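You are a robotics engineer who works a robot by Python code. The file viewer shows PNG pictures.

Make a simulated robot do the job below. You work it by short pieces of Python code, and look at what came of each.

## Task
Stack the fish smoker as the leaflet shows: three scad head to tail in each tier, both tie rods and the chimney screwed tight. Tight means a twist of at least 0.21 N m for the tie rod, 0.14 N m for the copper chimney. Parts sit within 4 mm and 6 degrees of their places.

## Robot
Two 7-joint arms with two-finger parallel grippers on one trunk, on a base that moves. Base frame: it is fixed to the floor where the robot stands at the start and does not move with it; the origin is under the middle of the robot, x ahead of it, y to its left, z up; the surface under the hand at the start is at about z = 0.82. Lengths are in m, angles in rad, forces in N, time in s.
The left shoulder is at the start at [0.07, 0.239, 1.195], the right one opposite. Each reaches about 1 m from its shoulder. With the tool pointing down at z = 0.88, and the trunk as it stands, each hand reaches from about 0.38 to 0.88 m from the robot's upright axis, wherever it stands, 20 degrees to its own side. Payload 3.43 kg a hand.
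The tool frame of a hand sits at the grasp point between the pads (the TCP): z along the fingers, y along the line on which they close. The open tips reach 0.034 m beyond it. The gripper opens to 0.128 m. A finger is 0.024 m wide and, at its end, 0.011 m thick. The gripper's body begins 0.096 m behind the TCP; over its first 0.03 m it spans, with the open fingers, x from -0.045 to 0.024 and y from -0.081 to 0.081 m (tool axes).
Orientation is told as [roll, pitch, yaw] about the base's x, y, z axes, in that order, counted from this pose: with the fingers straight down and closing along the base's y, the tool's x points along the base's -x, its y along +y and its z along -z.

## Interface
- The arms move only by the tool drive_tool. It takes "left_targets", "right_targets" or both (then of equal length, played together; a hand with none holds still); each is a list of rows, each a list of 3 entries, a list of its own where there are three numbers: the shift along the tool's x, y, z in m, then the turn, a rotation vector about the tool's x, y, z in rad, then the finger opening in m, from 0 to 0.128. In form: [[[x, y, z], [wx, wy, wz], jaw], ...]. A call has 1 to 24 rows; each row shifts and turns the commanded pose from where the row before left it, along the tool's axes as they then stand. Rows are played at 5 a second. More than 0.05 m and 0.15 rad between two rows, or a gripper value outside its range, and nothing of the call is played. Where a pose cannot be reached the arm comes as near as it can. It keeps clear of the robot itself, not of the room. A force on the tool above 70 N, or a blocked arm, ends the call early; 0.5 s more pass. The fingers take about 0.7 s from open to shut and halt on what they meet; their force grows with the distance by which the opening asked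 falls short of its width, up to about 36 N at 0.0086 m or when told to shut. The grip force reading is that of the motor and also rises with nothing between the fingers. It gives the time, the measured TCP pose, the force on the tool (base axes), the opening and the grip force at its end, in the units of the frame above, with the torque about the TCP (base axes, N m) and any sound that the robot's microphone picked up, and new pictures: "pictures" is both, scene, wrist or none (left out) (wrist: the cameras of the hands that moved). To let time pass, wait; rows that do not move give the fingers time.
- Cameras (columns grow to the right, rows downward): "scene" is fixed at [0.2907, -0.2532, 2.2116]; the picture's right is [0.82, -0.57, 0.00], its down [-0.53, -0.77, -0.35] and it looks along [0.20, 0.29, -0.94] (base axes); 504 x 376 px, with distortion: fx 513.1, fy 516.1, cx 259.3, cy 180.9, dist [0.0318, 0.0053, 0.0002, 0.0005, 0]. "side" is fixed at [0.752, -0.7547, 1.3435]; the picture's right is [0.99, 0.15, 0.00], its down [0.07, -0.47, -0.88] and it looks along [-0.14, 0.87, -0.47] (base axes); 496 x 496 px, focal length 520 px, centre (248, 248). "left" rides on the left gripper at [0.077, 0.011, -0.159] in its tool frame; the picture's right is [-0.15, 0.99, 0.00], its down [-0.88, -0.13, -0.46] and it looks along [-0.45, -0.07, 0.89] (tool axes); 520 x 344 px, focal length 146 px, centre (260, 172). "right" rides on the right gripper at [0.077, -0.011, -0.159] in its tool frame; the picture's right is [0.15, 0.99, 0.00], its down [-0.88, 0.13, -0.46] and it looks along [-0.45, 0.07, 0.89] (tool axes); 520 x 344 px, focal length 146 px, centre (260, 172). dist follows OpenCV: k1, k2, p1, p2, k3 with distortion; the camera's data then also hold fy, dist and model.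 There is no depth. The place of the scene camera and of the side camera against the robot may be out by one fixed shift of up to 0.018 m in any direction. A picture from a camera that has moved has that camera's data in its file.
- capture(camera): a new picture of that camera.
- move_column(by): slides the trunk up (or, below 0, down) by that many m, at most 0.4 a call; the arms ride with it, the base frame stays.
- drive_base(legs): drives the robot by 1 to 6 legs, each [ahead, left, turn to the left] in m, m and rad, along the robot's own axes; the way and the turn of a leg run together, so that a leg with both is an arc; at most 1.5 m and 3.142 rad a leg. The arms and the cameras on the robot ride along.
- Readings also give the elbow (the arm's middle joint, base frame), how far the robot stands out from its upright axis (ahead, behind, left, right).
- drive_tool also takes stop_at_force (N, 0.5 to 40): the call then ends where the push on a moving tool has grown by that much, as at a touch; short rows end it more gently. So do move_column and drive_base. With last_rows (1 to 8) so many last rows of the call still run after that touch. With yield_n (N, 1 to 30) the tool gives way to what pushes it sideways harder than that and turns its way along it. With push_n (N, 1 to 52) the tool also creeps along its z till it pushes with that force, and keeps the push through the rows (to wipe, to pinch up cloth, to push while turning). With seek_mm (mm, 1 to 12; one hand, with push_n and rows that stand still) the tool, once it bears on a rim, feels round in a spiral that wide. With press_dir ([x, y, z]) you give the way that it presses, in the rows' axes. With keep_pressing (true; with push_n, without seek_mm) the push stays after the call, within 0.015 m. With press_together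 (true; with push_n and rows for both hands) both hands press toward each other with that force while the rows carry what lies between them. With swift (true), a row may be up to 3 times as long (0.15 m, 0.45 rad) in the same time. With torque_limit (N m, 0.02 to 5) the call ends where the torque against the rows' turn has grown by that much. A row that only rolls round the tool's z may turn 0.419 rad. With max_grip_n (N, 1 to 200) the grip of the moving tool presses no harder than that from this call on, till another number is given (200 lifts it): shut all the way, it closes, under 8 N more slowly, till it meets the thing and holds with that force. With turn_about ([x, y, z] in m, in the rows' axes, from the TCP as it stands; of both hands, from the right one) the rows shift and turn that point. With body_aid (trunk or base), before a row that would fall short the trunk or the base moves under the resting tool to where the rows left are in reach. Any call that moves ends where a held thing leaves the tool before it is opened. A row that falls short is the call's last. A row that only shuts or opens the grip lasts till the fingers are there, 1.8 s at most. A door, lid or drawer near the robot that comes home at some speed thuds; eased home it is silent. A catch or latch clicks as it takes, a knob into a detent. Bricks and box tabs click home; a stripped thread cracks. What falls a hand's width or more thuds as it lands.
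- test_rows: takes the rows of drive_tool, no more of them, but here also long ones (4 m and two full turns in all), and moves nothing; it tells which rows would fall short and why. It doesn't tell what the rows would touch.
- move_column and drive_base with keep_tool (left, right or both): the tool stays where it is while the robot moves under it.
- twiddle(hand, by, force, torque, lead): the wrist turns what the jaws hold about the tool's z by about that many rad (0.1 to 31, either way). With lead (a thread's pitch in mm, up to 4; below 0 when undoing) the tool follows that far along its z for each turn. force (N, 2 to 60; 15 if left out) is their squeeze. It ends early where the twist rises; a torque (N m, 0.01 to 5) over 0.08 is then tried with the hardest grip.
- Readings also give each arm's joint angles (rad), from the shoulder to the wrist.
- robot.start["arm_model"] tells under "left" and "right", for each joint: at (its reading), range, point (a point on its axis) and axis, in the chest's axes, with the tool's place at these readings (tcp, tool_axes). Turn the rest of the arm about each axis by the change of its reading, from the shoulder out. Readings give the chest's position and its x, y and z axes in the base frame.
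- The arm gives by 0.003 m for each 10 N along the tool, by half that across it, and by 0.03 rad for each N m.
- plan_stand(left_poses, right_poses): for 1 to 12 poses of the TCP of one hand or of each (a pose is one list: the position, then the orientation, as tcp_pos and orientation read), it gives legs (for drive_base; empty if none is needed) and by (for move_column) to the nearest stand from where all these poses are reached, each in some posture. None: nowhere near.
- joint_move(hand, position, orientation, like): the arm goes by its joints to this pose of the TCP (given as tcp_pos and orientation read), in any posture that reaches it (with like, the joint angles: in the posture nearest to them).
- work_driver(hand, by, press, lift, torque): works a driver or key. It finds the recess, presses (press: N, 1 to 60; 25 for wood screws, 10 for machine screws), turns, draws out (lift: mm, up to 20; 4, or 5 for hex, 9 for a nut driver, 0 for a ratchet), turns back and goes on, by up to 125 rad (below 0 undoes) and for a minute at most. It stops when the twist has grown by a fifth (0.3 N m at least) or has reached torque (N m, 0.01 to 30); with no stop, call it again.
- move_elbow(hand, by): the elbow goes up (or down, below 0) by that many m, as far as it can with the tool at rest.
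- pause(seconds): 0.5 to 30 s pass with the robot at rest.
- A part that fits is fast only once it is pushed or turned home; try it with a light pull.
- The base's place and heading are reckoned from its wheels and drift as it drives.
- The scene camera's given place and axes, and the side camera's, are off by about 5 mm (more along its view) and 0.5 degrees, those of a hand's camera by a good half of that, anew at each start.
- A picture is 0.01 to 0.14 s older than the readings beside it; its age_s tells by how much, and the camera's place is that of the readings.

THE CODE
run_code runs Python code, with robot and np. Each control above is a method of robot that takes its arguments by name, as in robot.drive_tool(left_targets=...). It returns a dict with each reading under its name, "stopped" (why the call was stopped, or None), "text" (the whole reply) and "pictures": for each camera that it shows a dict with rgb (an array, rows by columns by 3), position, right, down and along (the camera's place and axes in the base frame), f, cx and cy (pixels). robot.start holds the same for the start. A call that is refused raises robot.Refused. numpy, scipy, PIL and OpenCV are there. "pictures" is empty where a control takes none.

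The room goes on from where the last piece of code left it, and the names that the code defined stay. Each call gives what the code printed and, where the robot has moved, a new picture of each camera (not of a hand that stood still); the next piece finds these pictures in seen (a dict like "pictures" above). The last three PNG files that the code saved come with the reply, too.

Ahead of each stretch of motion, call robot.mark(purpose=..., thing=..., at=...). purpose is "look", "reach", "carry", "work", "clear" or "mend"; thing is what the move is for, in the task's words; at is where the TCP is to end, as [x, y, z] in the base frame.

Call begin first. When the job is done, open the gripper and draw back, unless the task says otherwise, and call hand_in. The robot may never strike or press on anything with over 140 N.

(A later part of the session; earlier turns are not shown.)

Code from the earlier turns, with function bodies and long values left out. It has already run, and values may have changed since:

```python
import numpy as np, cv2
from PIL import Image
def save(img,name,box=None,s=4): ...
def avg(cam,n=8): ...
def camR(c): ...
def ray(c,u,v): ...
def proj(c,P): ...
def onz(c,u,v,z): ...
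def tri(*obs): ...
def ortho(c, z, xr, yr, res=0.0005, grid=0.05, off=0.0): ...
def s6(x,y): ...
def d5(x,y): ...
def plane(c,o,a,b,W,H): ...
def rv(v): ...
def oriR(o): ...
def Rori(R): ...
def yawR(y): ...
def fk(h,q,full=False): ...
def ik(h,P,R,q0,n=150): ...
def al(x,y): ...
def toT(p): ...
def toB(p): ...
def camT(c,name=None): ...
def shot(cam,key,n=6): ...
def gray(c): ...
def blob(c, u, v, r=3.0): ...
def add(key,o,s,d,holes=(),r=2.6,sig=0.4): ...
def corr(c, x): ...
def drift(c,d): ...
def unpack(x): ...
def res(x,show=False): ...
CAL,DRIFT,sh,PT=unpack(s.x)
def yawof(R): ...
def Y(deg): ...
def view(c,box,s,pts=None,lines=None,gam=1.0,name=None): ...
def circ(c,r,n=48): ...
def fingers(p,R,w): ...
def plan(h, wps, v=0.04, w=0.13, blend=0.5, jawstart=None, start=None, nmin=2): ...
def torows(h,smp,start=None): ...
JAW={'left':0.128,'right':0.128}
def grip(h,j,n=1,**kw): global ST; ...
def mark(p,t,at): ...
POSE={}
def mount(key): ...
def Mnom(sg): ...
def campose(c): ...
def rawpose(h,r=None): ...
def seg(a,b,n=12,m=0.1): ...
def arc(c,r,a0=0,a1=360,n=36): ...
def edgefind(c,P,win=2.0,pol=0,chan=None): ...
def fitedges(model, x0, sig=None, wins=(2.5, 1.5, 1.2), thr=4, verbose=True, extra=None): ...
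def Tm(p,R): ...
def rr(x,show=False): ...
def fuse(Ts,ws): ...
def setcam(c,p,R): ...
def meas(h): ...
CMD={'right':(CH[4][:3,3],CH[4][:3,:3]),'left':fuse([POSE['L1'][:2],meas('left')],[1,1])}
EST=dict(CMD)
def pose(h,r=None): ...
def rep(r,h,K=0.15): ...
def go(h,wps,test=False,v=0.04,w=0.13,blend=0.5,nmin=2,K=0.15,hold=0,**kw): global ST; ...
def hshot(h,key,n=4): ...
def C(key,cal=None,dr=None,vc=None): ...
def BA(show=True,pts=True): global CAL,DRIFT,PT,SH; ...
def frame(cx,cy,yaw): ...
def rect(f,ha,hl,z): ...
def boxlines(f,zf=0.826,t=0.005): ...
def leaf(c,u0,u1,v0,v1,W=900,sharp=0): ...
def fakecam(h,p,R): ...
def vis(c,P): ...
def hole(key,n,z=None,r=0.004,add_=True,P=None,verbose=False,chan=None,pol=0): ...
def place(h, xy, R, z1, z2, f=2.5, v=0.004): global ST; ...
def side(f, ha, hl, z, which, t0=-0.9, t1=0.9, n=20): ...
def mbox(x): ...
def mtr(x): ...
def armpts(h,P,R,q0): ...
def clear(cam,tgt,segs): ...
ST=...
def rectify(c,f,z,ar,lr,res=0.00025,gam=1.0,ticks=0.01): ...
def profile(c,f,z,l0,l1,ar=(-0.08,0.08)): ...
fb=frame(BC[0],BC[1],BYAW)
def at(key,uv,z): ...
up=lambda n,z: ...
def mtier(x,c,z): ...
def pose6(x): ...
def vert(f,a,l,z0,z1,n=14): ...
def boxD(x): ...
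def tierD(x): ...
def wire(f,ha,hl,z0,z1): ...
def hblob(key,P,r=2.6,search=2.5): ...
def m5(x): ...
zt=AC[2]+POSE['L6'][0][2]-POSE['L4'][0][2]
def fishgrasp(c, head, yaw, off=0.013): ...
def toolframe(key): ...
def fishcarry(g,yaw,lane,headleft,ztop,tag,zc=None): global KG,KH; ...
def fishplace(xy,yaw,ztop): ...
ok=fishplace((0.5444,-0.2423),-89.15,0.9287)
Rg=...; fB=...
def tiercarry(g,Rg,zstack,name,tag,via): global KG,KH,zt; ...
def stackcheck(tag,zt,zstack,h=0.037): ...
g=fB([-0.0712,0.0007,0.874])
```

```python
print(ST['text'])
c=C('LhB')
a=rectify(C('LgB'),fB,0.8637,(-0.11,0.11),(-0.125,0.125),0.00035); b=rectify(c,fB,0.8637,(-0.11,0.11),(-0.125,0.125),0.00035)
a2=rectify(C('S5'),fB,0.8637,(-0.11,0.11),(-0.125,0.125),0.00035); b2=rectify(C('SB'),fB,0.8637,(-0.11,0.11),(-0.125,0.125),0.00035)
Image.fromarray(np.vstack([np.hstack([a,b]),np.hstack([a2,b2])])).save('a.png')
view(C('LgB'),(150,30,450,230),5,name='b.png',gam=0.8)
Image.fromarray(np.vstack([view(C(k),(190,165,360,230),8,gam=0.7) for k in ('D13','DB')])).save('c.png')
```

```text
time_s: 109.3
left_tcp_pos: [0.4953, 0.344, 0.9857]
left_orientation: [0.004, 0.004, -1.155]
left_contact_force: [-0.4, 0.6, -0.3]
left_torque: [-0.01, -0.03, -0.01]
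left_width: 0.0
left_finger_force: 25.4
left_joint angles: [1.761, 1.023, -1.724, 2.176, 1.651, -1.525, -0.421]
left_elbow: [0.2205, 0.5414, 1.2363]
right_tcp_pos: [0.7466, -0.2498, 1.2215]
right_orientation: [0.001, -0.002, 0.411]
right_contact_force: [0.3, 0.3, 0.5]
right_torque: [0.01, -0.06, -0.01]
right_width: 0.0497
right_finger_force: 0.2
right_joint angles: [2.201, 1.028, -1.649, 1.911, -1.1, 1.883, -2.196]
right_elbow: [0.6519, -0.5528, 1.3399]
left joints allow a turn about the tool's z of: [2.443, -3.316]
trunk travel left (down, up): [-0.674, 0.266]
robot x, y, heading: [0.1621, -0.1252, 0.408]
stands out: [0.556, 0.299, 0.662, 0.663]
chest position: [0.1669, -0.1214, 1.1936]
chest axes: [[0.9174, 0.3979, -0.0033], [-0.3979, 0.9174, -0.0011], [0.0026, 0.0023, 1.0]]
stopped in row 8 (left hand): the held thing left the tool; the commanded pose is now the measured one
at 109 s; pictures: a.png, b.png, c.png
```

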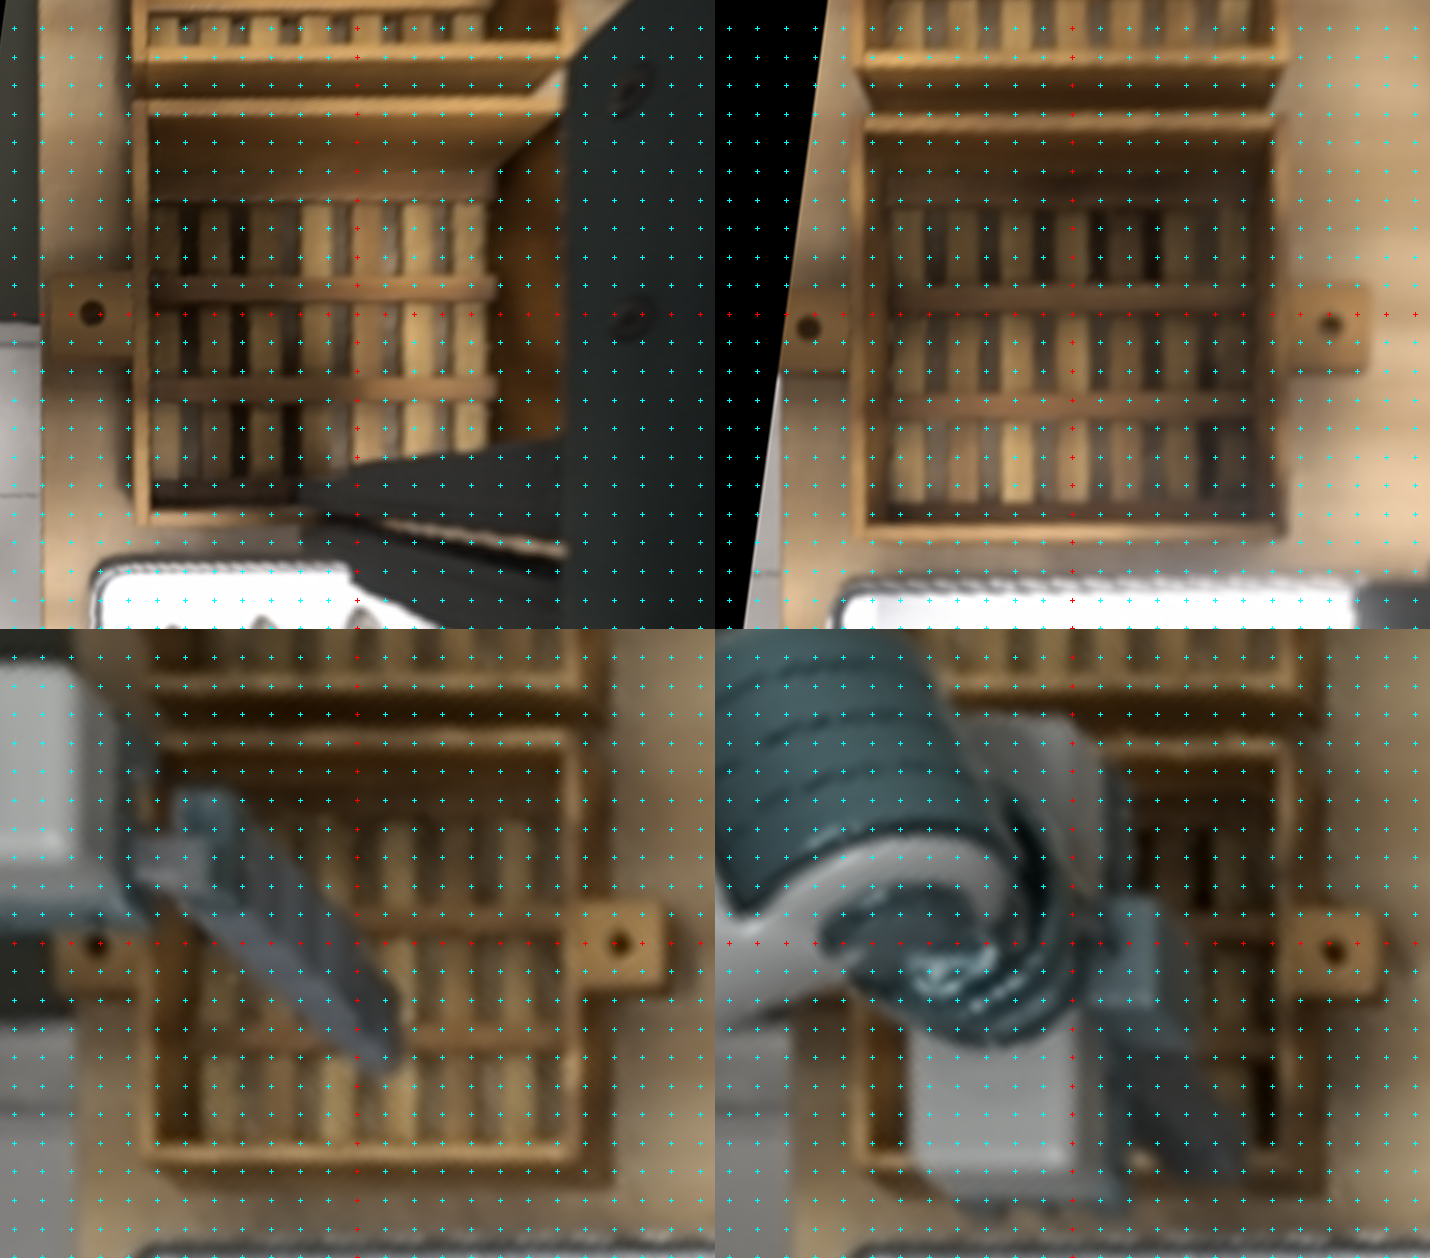

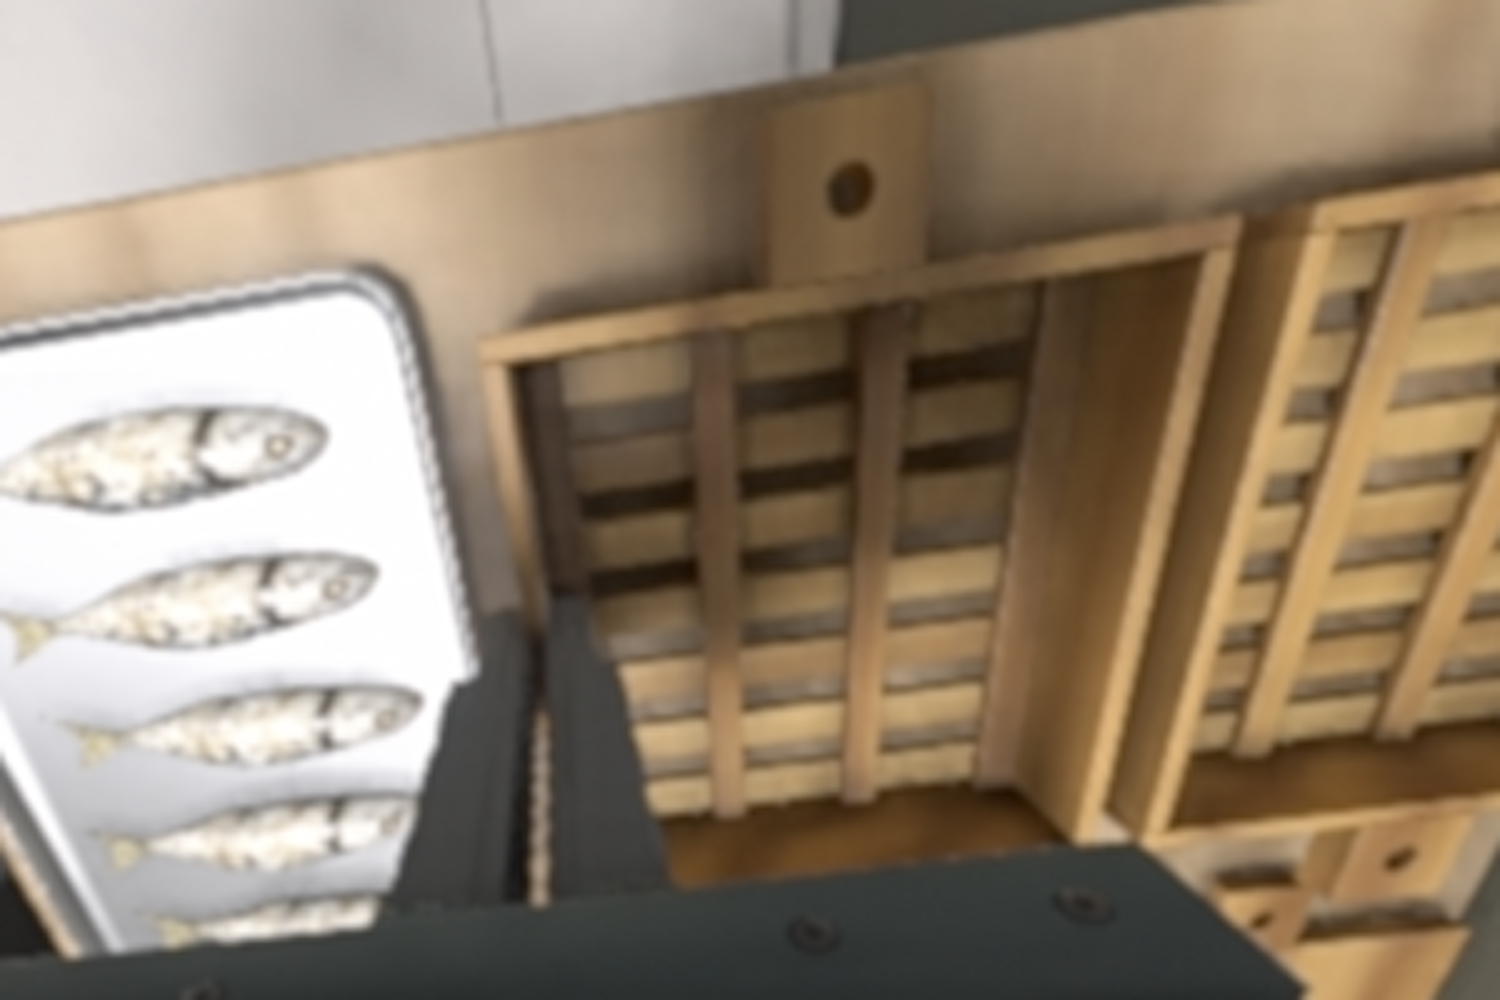

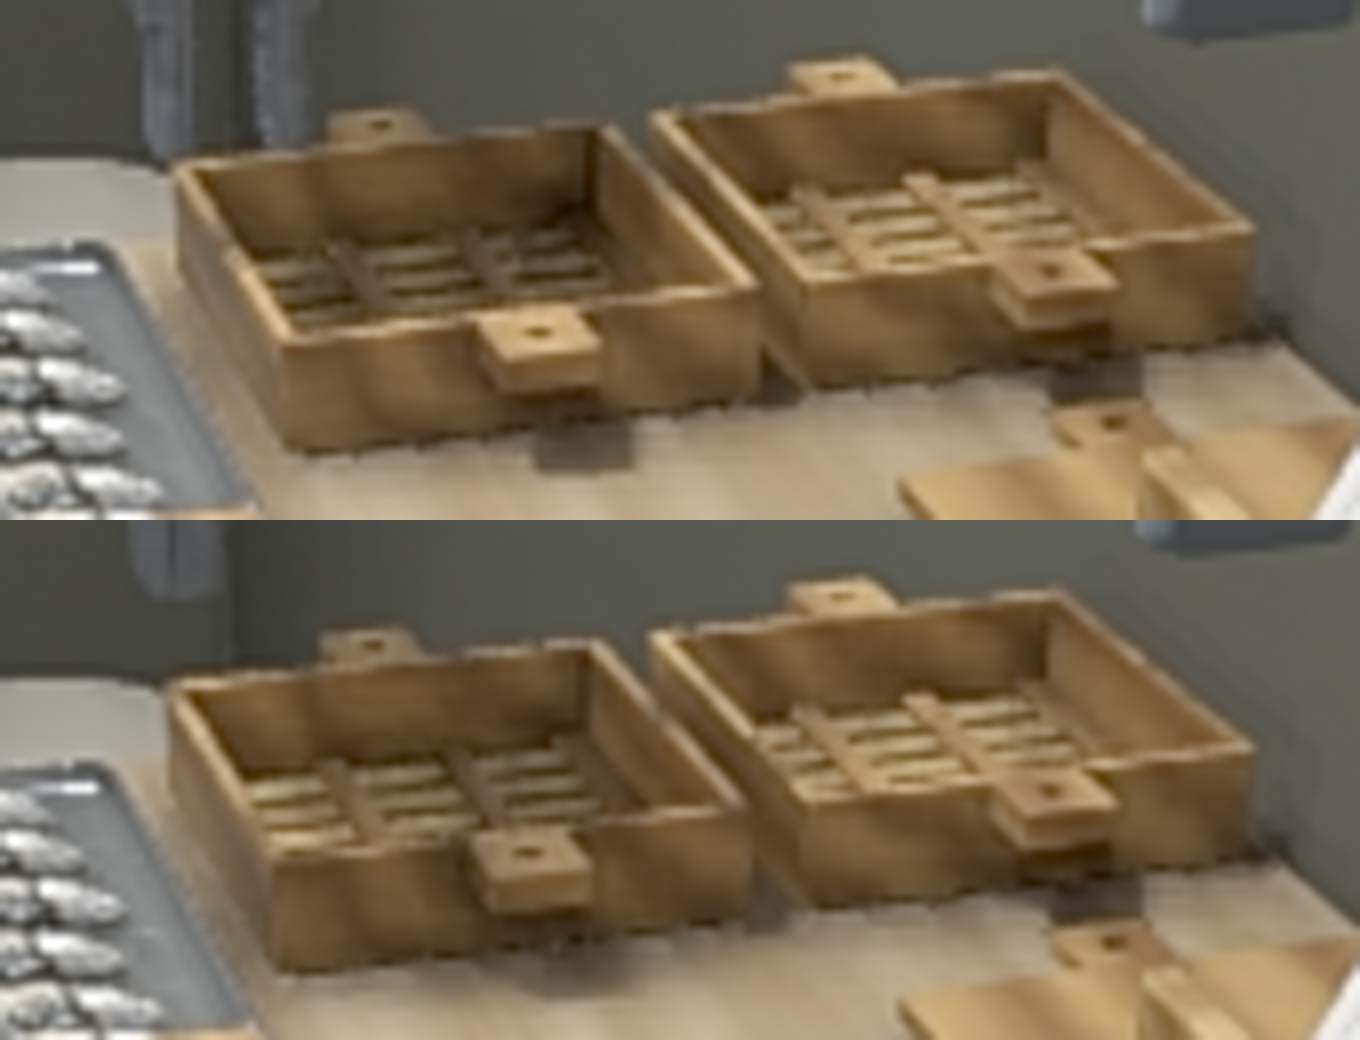

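```python
JAW['left']=0.0
g=fB([-0.0738,0.0005,0.91])
mark('mend','second tier',(g[0],g[1],0.871))
go('left',[((g[0],g[1],0.95),Rg,0.022),(g,Rg,0.022)],K=0.5)
c=hshot('left','L16'); print(ST['robot x, y, heading'])
for n in ('BLh','BRh','CLh','CRh','lLh'):
    P=PT[n]+([-0.0025,0,0] if n[0]=='B' else 0)
    print(n,(hole('L16',n,P=P,add_=False)[0]-PT[n])*1000,(hole('L15',n,add_=False)[0]-PT[n])*1000)
Image.fromarray(rectify(c,fB,0.8637,(-0.1,0.1),(-0.115,0.115),0.00022)).save('a.png')
```

```text
left t 111.0 p [0.6206 0.1988 0.9105] rpy [  0.04  -0.09 -89.81] (meas-cmd [ 1.1 -0.3  1. ] [-3.2 -1.5  0.2] ) w 0.0222 grip 0.0 F [ 0.1 -0.7  0.8] T [-0.013 -0.005  0.   ] q [ 1.62  1.13 -1.78  2.01  1.52 -1.41 -0.68] stopped: None
[0.1621, -0.1252, 0.41]
BLh [-4.1272  1.0006  0.    ] [-0.1022  1.3617  0.    ]
BRh [-3.6488  2.6031  0.    ] [0.2629 1.5723 0.    ]
CLh [-1.4002  0.9944  0.    ] [1.2258 1.7676 0.    ]
CRh [-1.0573  1.9564  0.    ] [1.5619 1.2951 0.    ]
lLh [-1.362   0.9444  0.    ] [-2.3508  2.4082  0.    ]
at 111 s; pictures: scene, left, side, a.png
```

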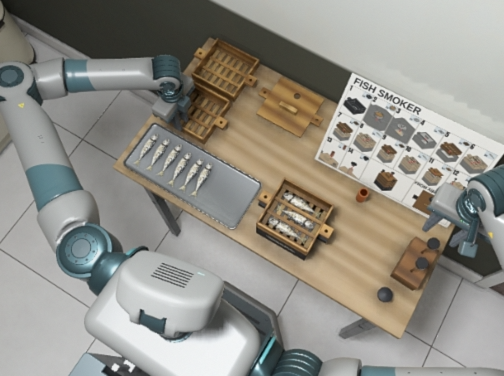

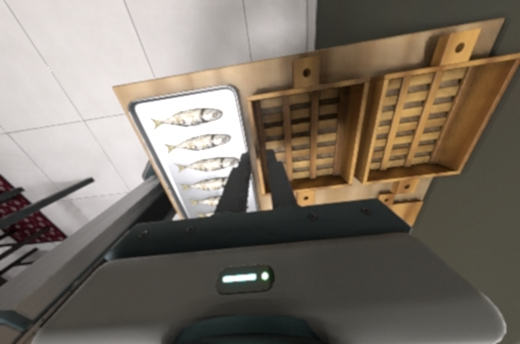

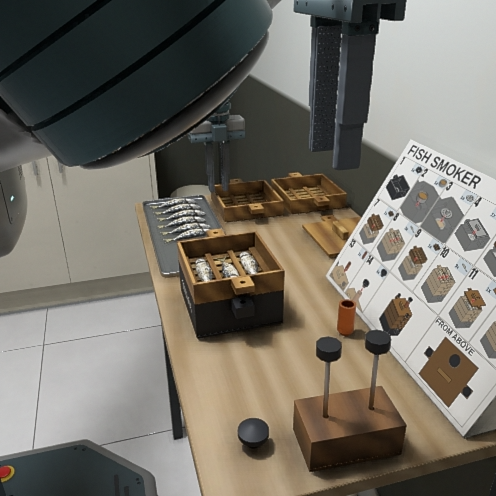

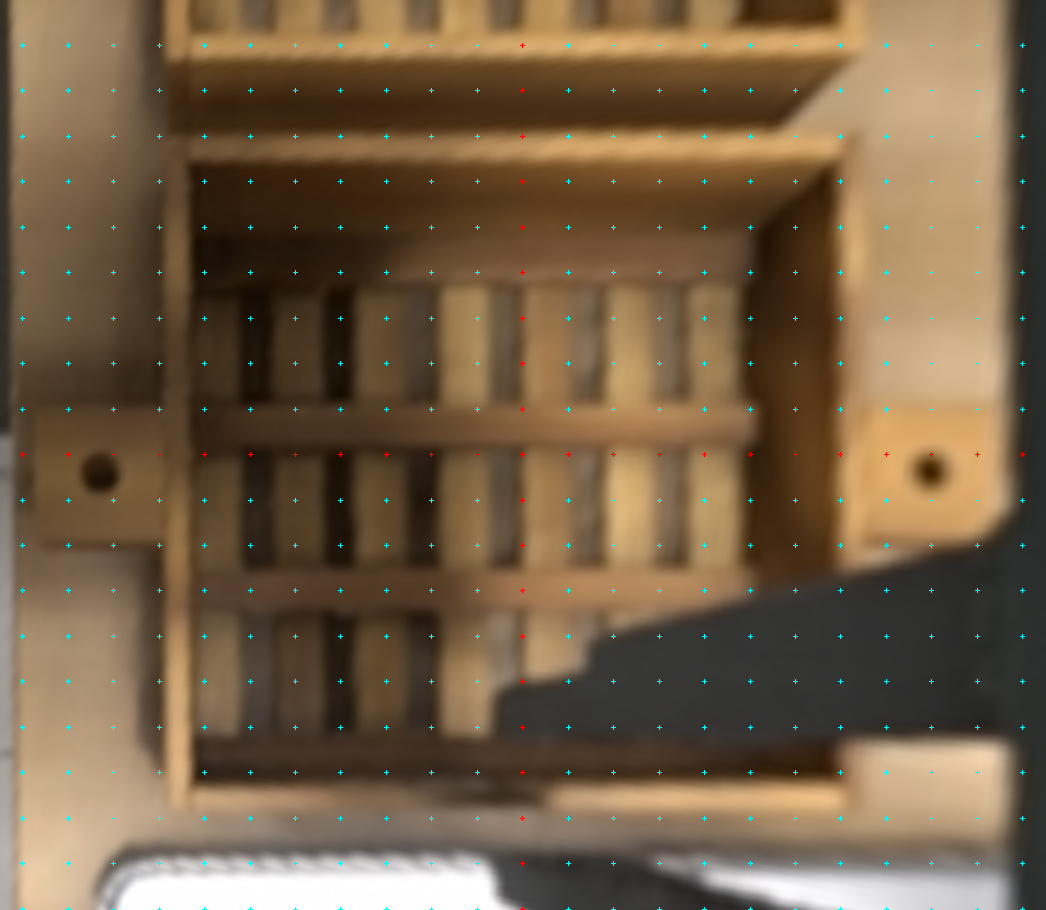

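```python
g=fB([-0.0749,0.0010,0.871]); Rg=Y(-89.7)
mark('mend','second tier',g)
go('left',[(g,Rg,0.020)],v=0.02)
grip('left',0.0,n=2,max_grip_n=200)
hshot('left','LgB')
mark('carry','second tier',(0.4712,-0.2285,0.977))
go('left',[((g[0],g[1],0.90),Rg,None)],v=0.006,stop_at_force=10)
c=hshot('left','L17'); shot('side','D14')
Image.fromarray(np.vstack([view(C(k),(190,30,450,220),4,gam=0.8) for k in ('LgB','L17')])).save('a.png')
view(C('D14'),(190,145,360,230),8,gam=0.7,name='b.png')
```

```text
left t 112.3 p [0.6192 0.1994 0.8709] rpy [  0.04  -0.03 -89.74] (meas-cmd [ 0.6 -0.2 -0.2] [-1.  -1.5 -1.4] ) w 0.02 grip 0.0 F [0.8 0.3 1.1] T [-0.03 -0.02 -0.01] q [ 1.54  1.13 -1.79  2.    1.45 -1.35 -0.68] stopped: None
left t 113.0 p [0.619  0.1995 0.8712] rpy [ -0.03   0.09 -89.76] (meas-cmd [-0.1  0.2  0.4] [ 3.5  1.4 -1.6] ) w 0.0044 grip 35.9 F [-0.   0.2  0.6] T [-0.078 -0.053 -0.01 ] q [ 1.54  1.12 -1.8   2.    1.45 -1.35 -0.67] stopped: None
left t 114.9 p [0.6188 0.2    0.8996] rpy [  0.01   0.06 -89.74] (meas-cmd [-0.2  1.  -0.8] [ 1.9 -0.4 -1.3] ) w 0.0044 grip 36.4 F [-0.5  0.4 -1.3] T [-0.007  0.134  0.02 ] q [ 1.58  1.14 -1.76  2.02  1.49 -1.4  -0.68] stopped: None
at 115 s; pictures: scene, left, side, a.png, b.png
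```

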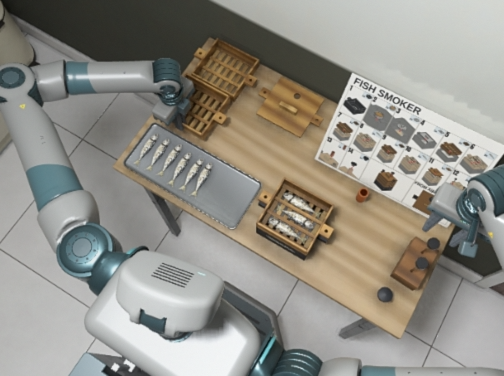

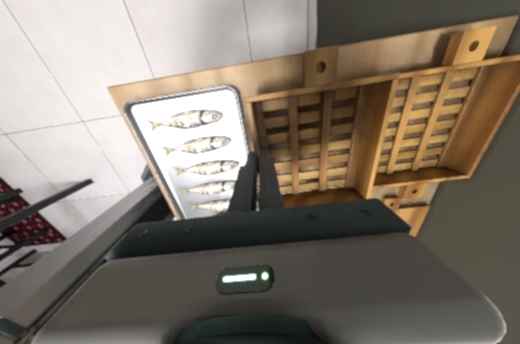

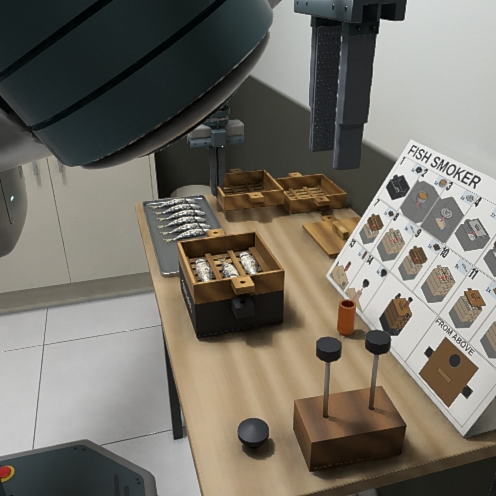

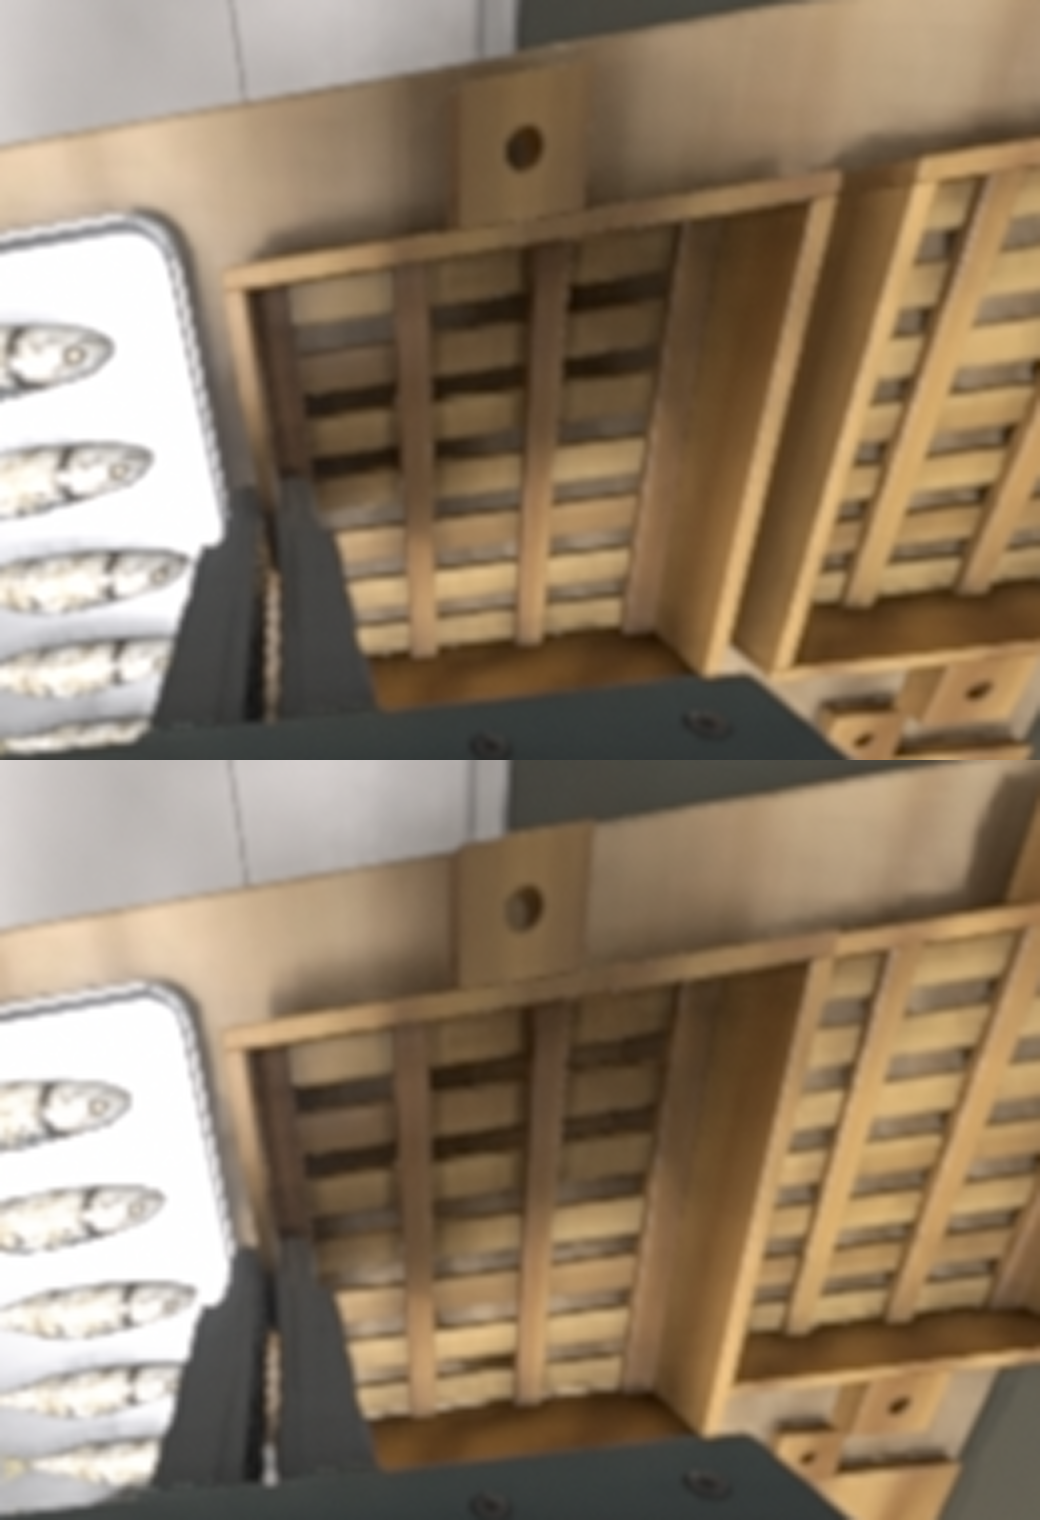

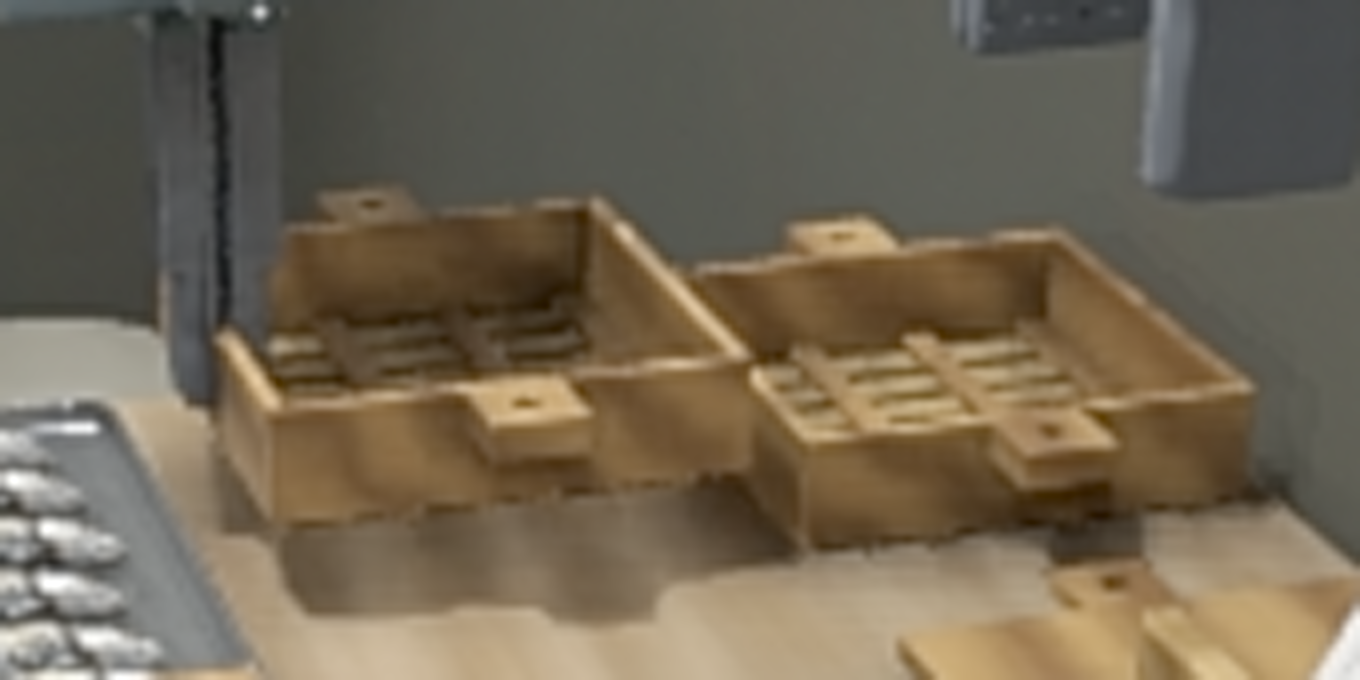

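```python
KG='LgB'; KH='LhB'
t=np.array([0.4712,-0.2285,0.990])
mark('carry','second tier',(t[0],t[1],0.974))
go('left',[((0.61,0.15,0.95),None,None),((0.55,0.02,1.014),None,None),((t[0]+0.003,t[1]+0.008,1.014),Y(-89.2),None),(t,Y(-89.2),None)],v=0.027,hold=1)
if not ST['stopped']:
    c=hshot('left',KH); zt=0.8639+POSE[KH][0][2]-POSE[KG][0][2]-0.0008
    stackcheck('B',zt,0.9287)
```

```text
left t 120.5 p [ 0.4711 -0.2283  0.9895] rpy [  0.06  -0.01 -89.23] (meas-cmd [-0.1  0.3 -1. ] [-0.3 -2.2 -1.2] ) w 0.0044 grip 35.8 F [ 0.8  0.4 -1.4] T [-0.023  0.097 -0.02 ] q [ 1.74  0.13 -1.65  2.2   1.67 -1.42  0.5 ] stopped: None
DB bLh [-0.43 -2.36  0.  ] a (if l=0): 0.04
DB bRh [-0.45 -0.67  0.  ] a (if l=0): -0.28
SB bRh [-0.83 -0.05  0.  ] 
zt 0.9813965176690534 CMD [ 0.4712 -0.2284  0.9898] [  0.0186  -0.0028 -89.2105]
at 121 s; pictures: scene, left, side, a.png, b.png
```

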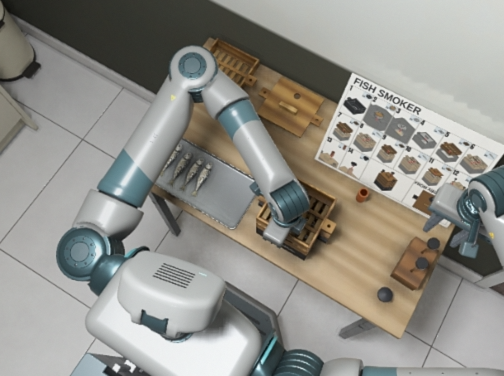

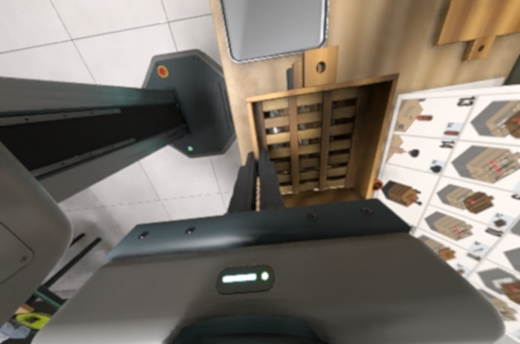

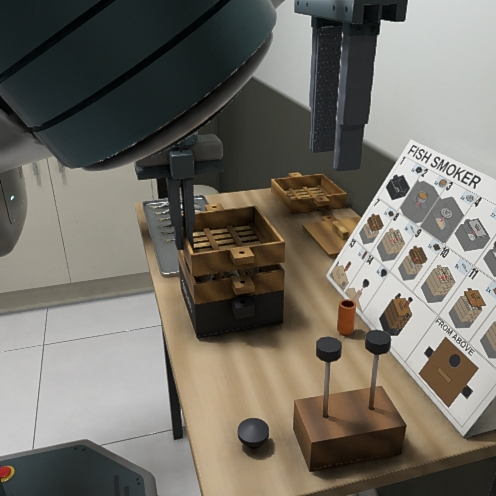

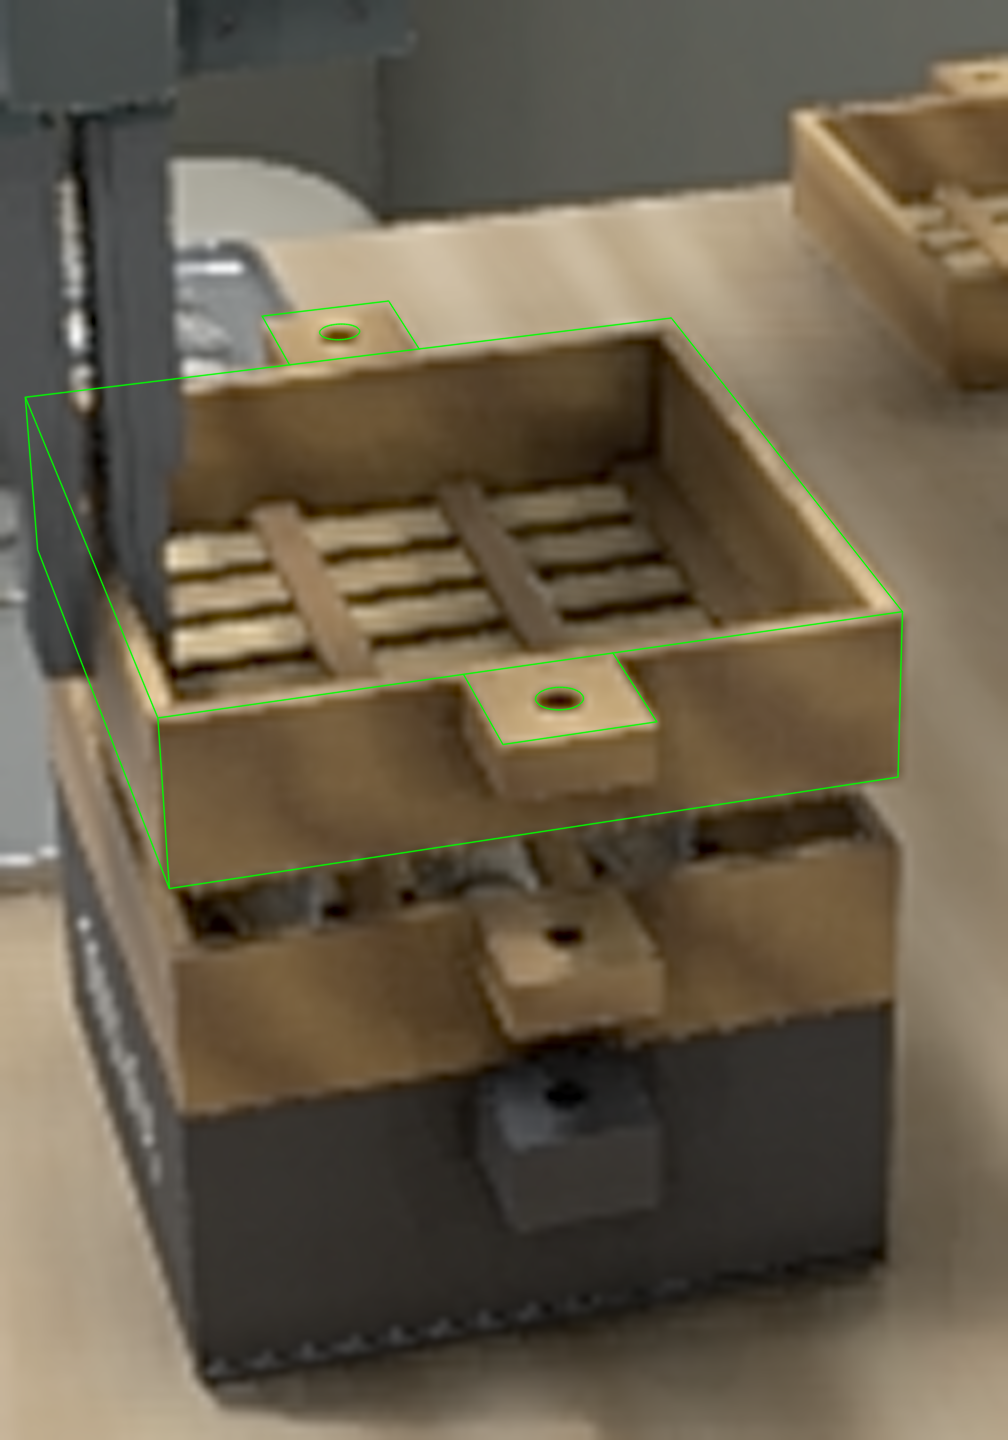

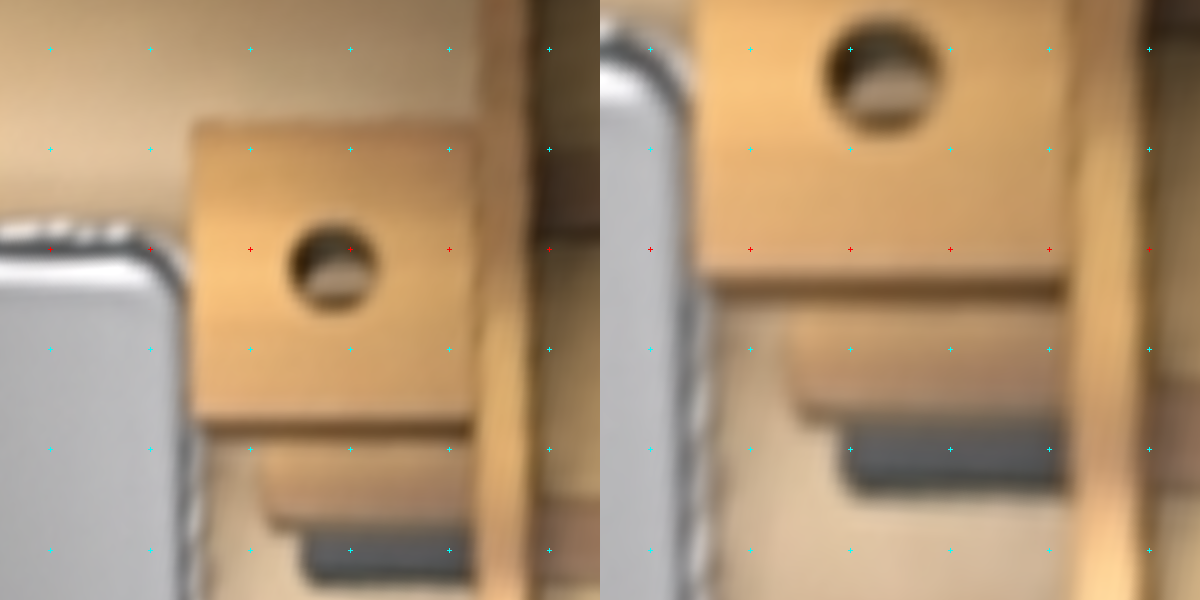

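```python
mark('carry','second tier',(0.4714,-0.2281,0.974))
place('left',(0.4714,-0.2281),Y(-89.2),0.983,0.969,v=0.004,f=3)
KH='LsB'; c=hshot('left',KH); zt=0.8639+POSE[KH][0][2]-POSE[KG][0][2]-0.0008
stackcheck('Bs',zt,0.9287)
```

```text
left t 122.4 p [ 0.4717 -0.2278  0.973 ] rpy [  0.16   0.07 -89.23] (meas-cmd [0.3 0.3 4. ] [ 1.3 -2.8 -0.5] ) w 0.0044 grip 35.9 F [ 0.6 -0.1 -1.1] T [0.064 0.147 0.01 ] q [ 1.72  0.13 -1.68  2.2   1.64 -1.42  0.51] stopped: stopped in row 7 (left hand): the force on the tool changed by as much as was asked; the commanded pose now lies on the row's line, as far along as the tool got
   ["stopped in row 7 (left hand): the force on the tool changed by as much as was asked; the commanded pose now lies on the row's line, as far along as the tool got"]
DBs bLh [0.53 0.55 0.  ] a (if l=0): 0.43
DBs bRh [0.67 1.38 0.  ] a (if l=0): 0.32
SBs bRh [ 0.24 -0.03  0.  ] 
zt 0.9649374586347598 CMD [ 0.4714 -0.2281  0.973 ] [  0.0238   0.0108 -89.2043]
at 122 s; pictures: scene, left, side, a.png, b.png
```

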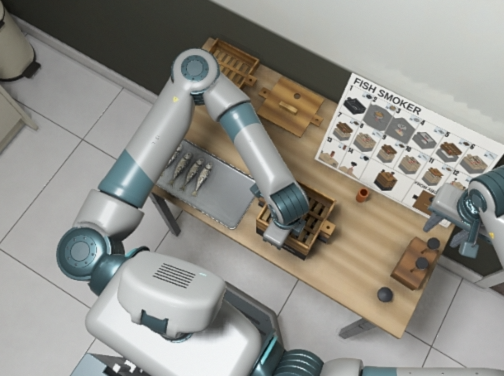

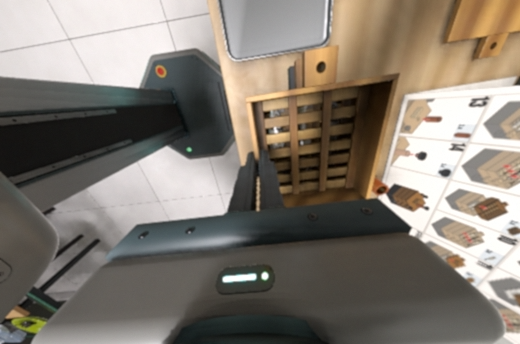

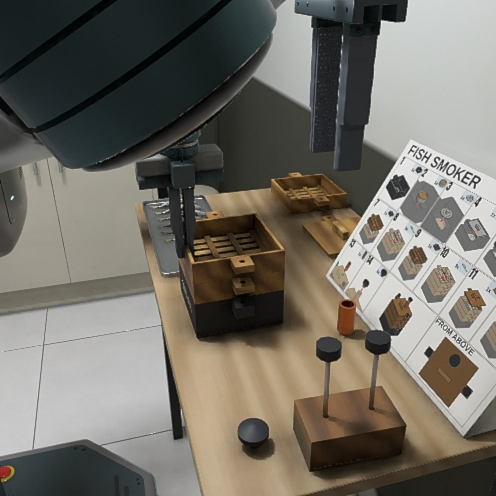

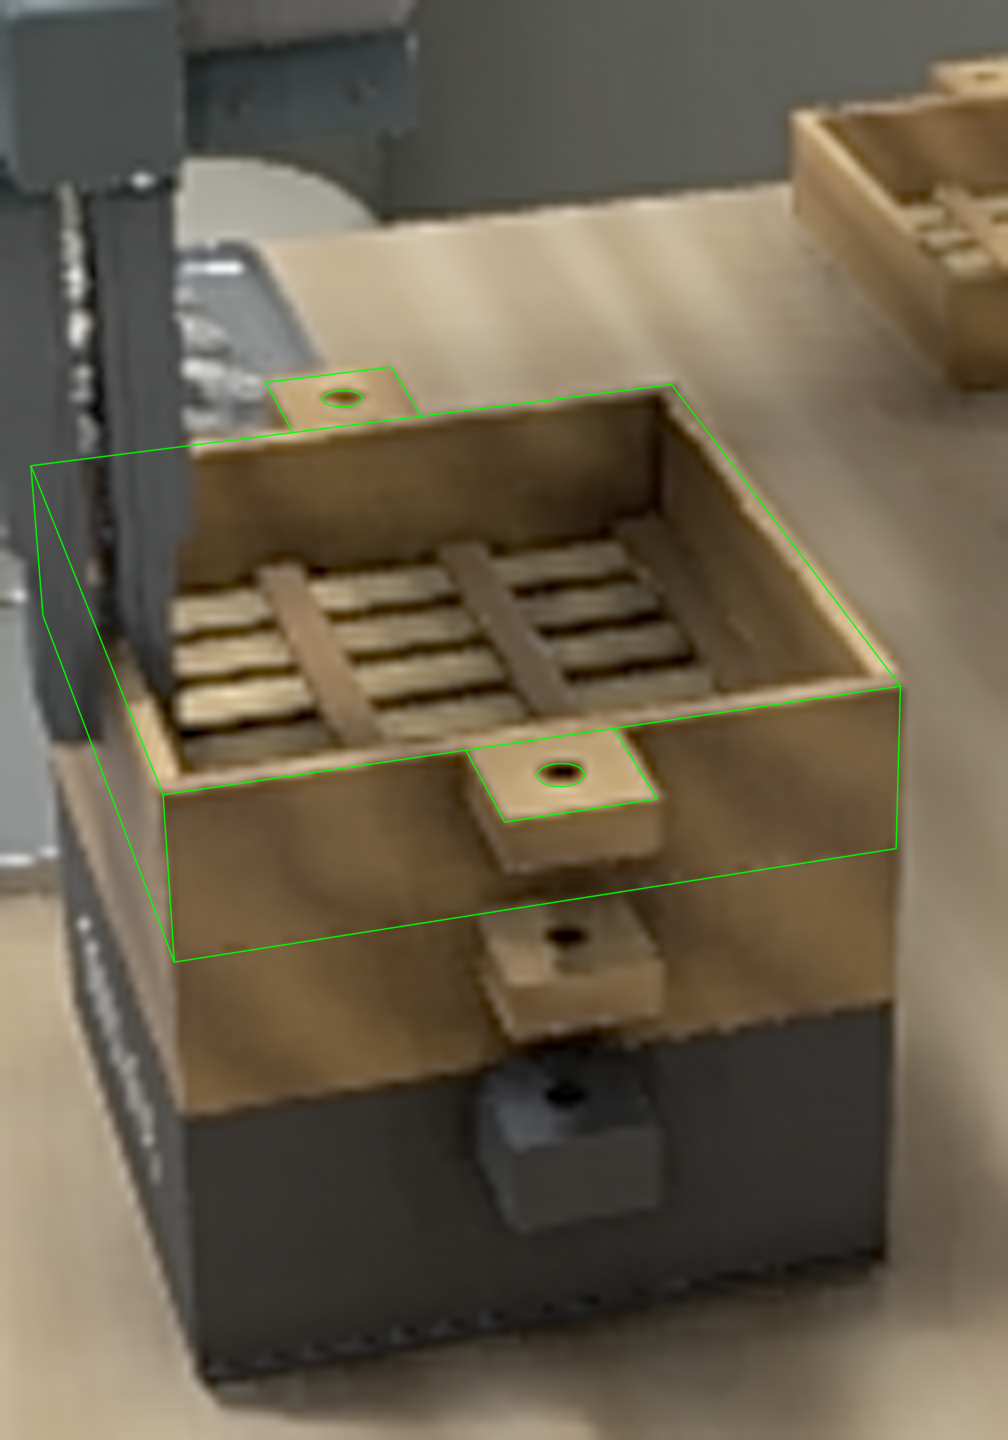

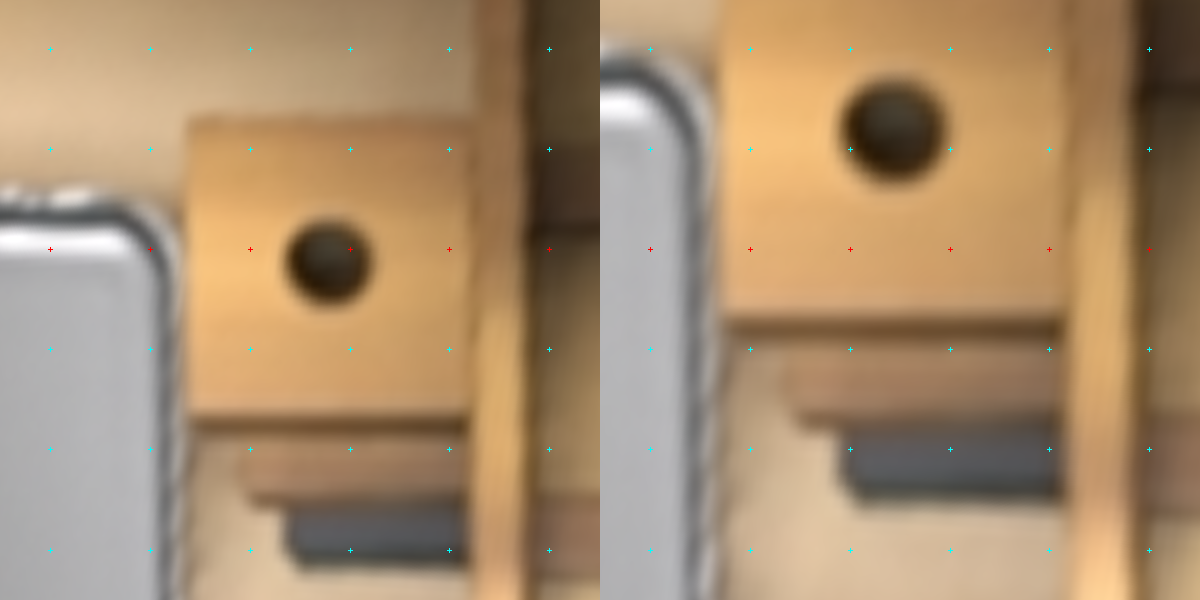

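```python
FISH={6:(0.5385,0.0609,1.6),5:(0.5335,0.0989,-1.0),4:(0.5293,0.140,1.8),3:(0.5365,0.1783,-1.3),2:(0.5325,0.2192,0.5),1:(0.528,0.2577,-1.1)}
def tofish(n,flip,ztop,stackpic=True):
    a,l,yw=FISH[n]; yw=yw-180 if flip else yw
    p,R=CMD['left']; y0=yawof(R)[2]
    mark('reach','scad',(a,l,0.8618))
    go('left',[((p[0],p[1],ztop+0.064),R,None),((a,l-0.02,ztop+0.055),Y(y0+(yw-y0)*0.93),0.029),((a,l,0.89),Y(yw),0.029)])
    c=hshot('left','Lf%d'%n); shot('scene','Sf%d'%n,6); shot('side','Df%d'%n,6)
    im=rectify(c,toolframe('Lf%d'%n),0.832,(-0.085,0.085),(-0.045,0.045),0.0002,gam=1.3)
    Image.fromarray(np.hstack([im,rectify(C('Sf%d'%n),fb,ztop-0.028,(-0.085,0.085),(-0.085,0.085),0.0002)])).save('a.png')
    print('EST',EST['left'][0],'CMD',CMD['left'][0])
mark('clear','second tier',(0.4714,-0.2281,1.03))
grip('left',0.02)
tofish(6,True,0.9653)
view(C('Df6'),(172,195,298,345),7,gam=0.65,name='b.png',lines=wire(fb,0.0737,0.077,0.9287,0.9653))
```

```text
left t 123.1 p [ 0.4713 -0.2279  0.9731] rpy [  0.02   0.1  -89.22] (meas-cmd [-0.2  0.3  0.2] [ 3.1  0.2 -0.5] ) w 0.0201 grip 0.1 F [ 0.2 -0.4  0. ] T [0.   0.   0.04] q [ 1.72  0.13 -1.68  2.2   1.64 -1.42  0.51] stopped: None
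left t 127.6 p [0.5374 0.0611 0.8909] rpy [  -0.01   -0.07 -178.33] (meas-cmd [-2.1  0.5  1.9] [0.2 2.6 2.4] ) w 0.0283 grip 0.0 F [ 0.4 -0.7 -0.5] T [-0.007 -0.041  0.01 ] q [ 1.41  0.94 -1.61  2.33  1.38 -1.51 -1.71] stopped: None
EST [0.5374 0.0611 0.8909] CMD [0.5382 0.061  0.8903]
at 128 s; pictures: scene, left, side, a.png, b.png
```

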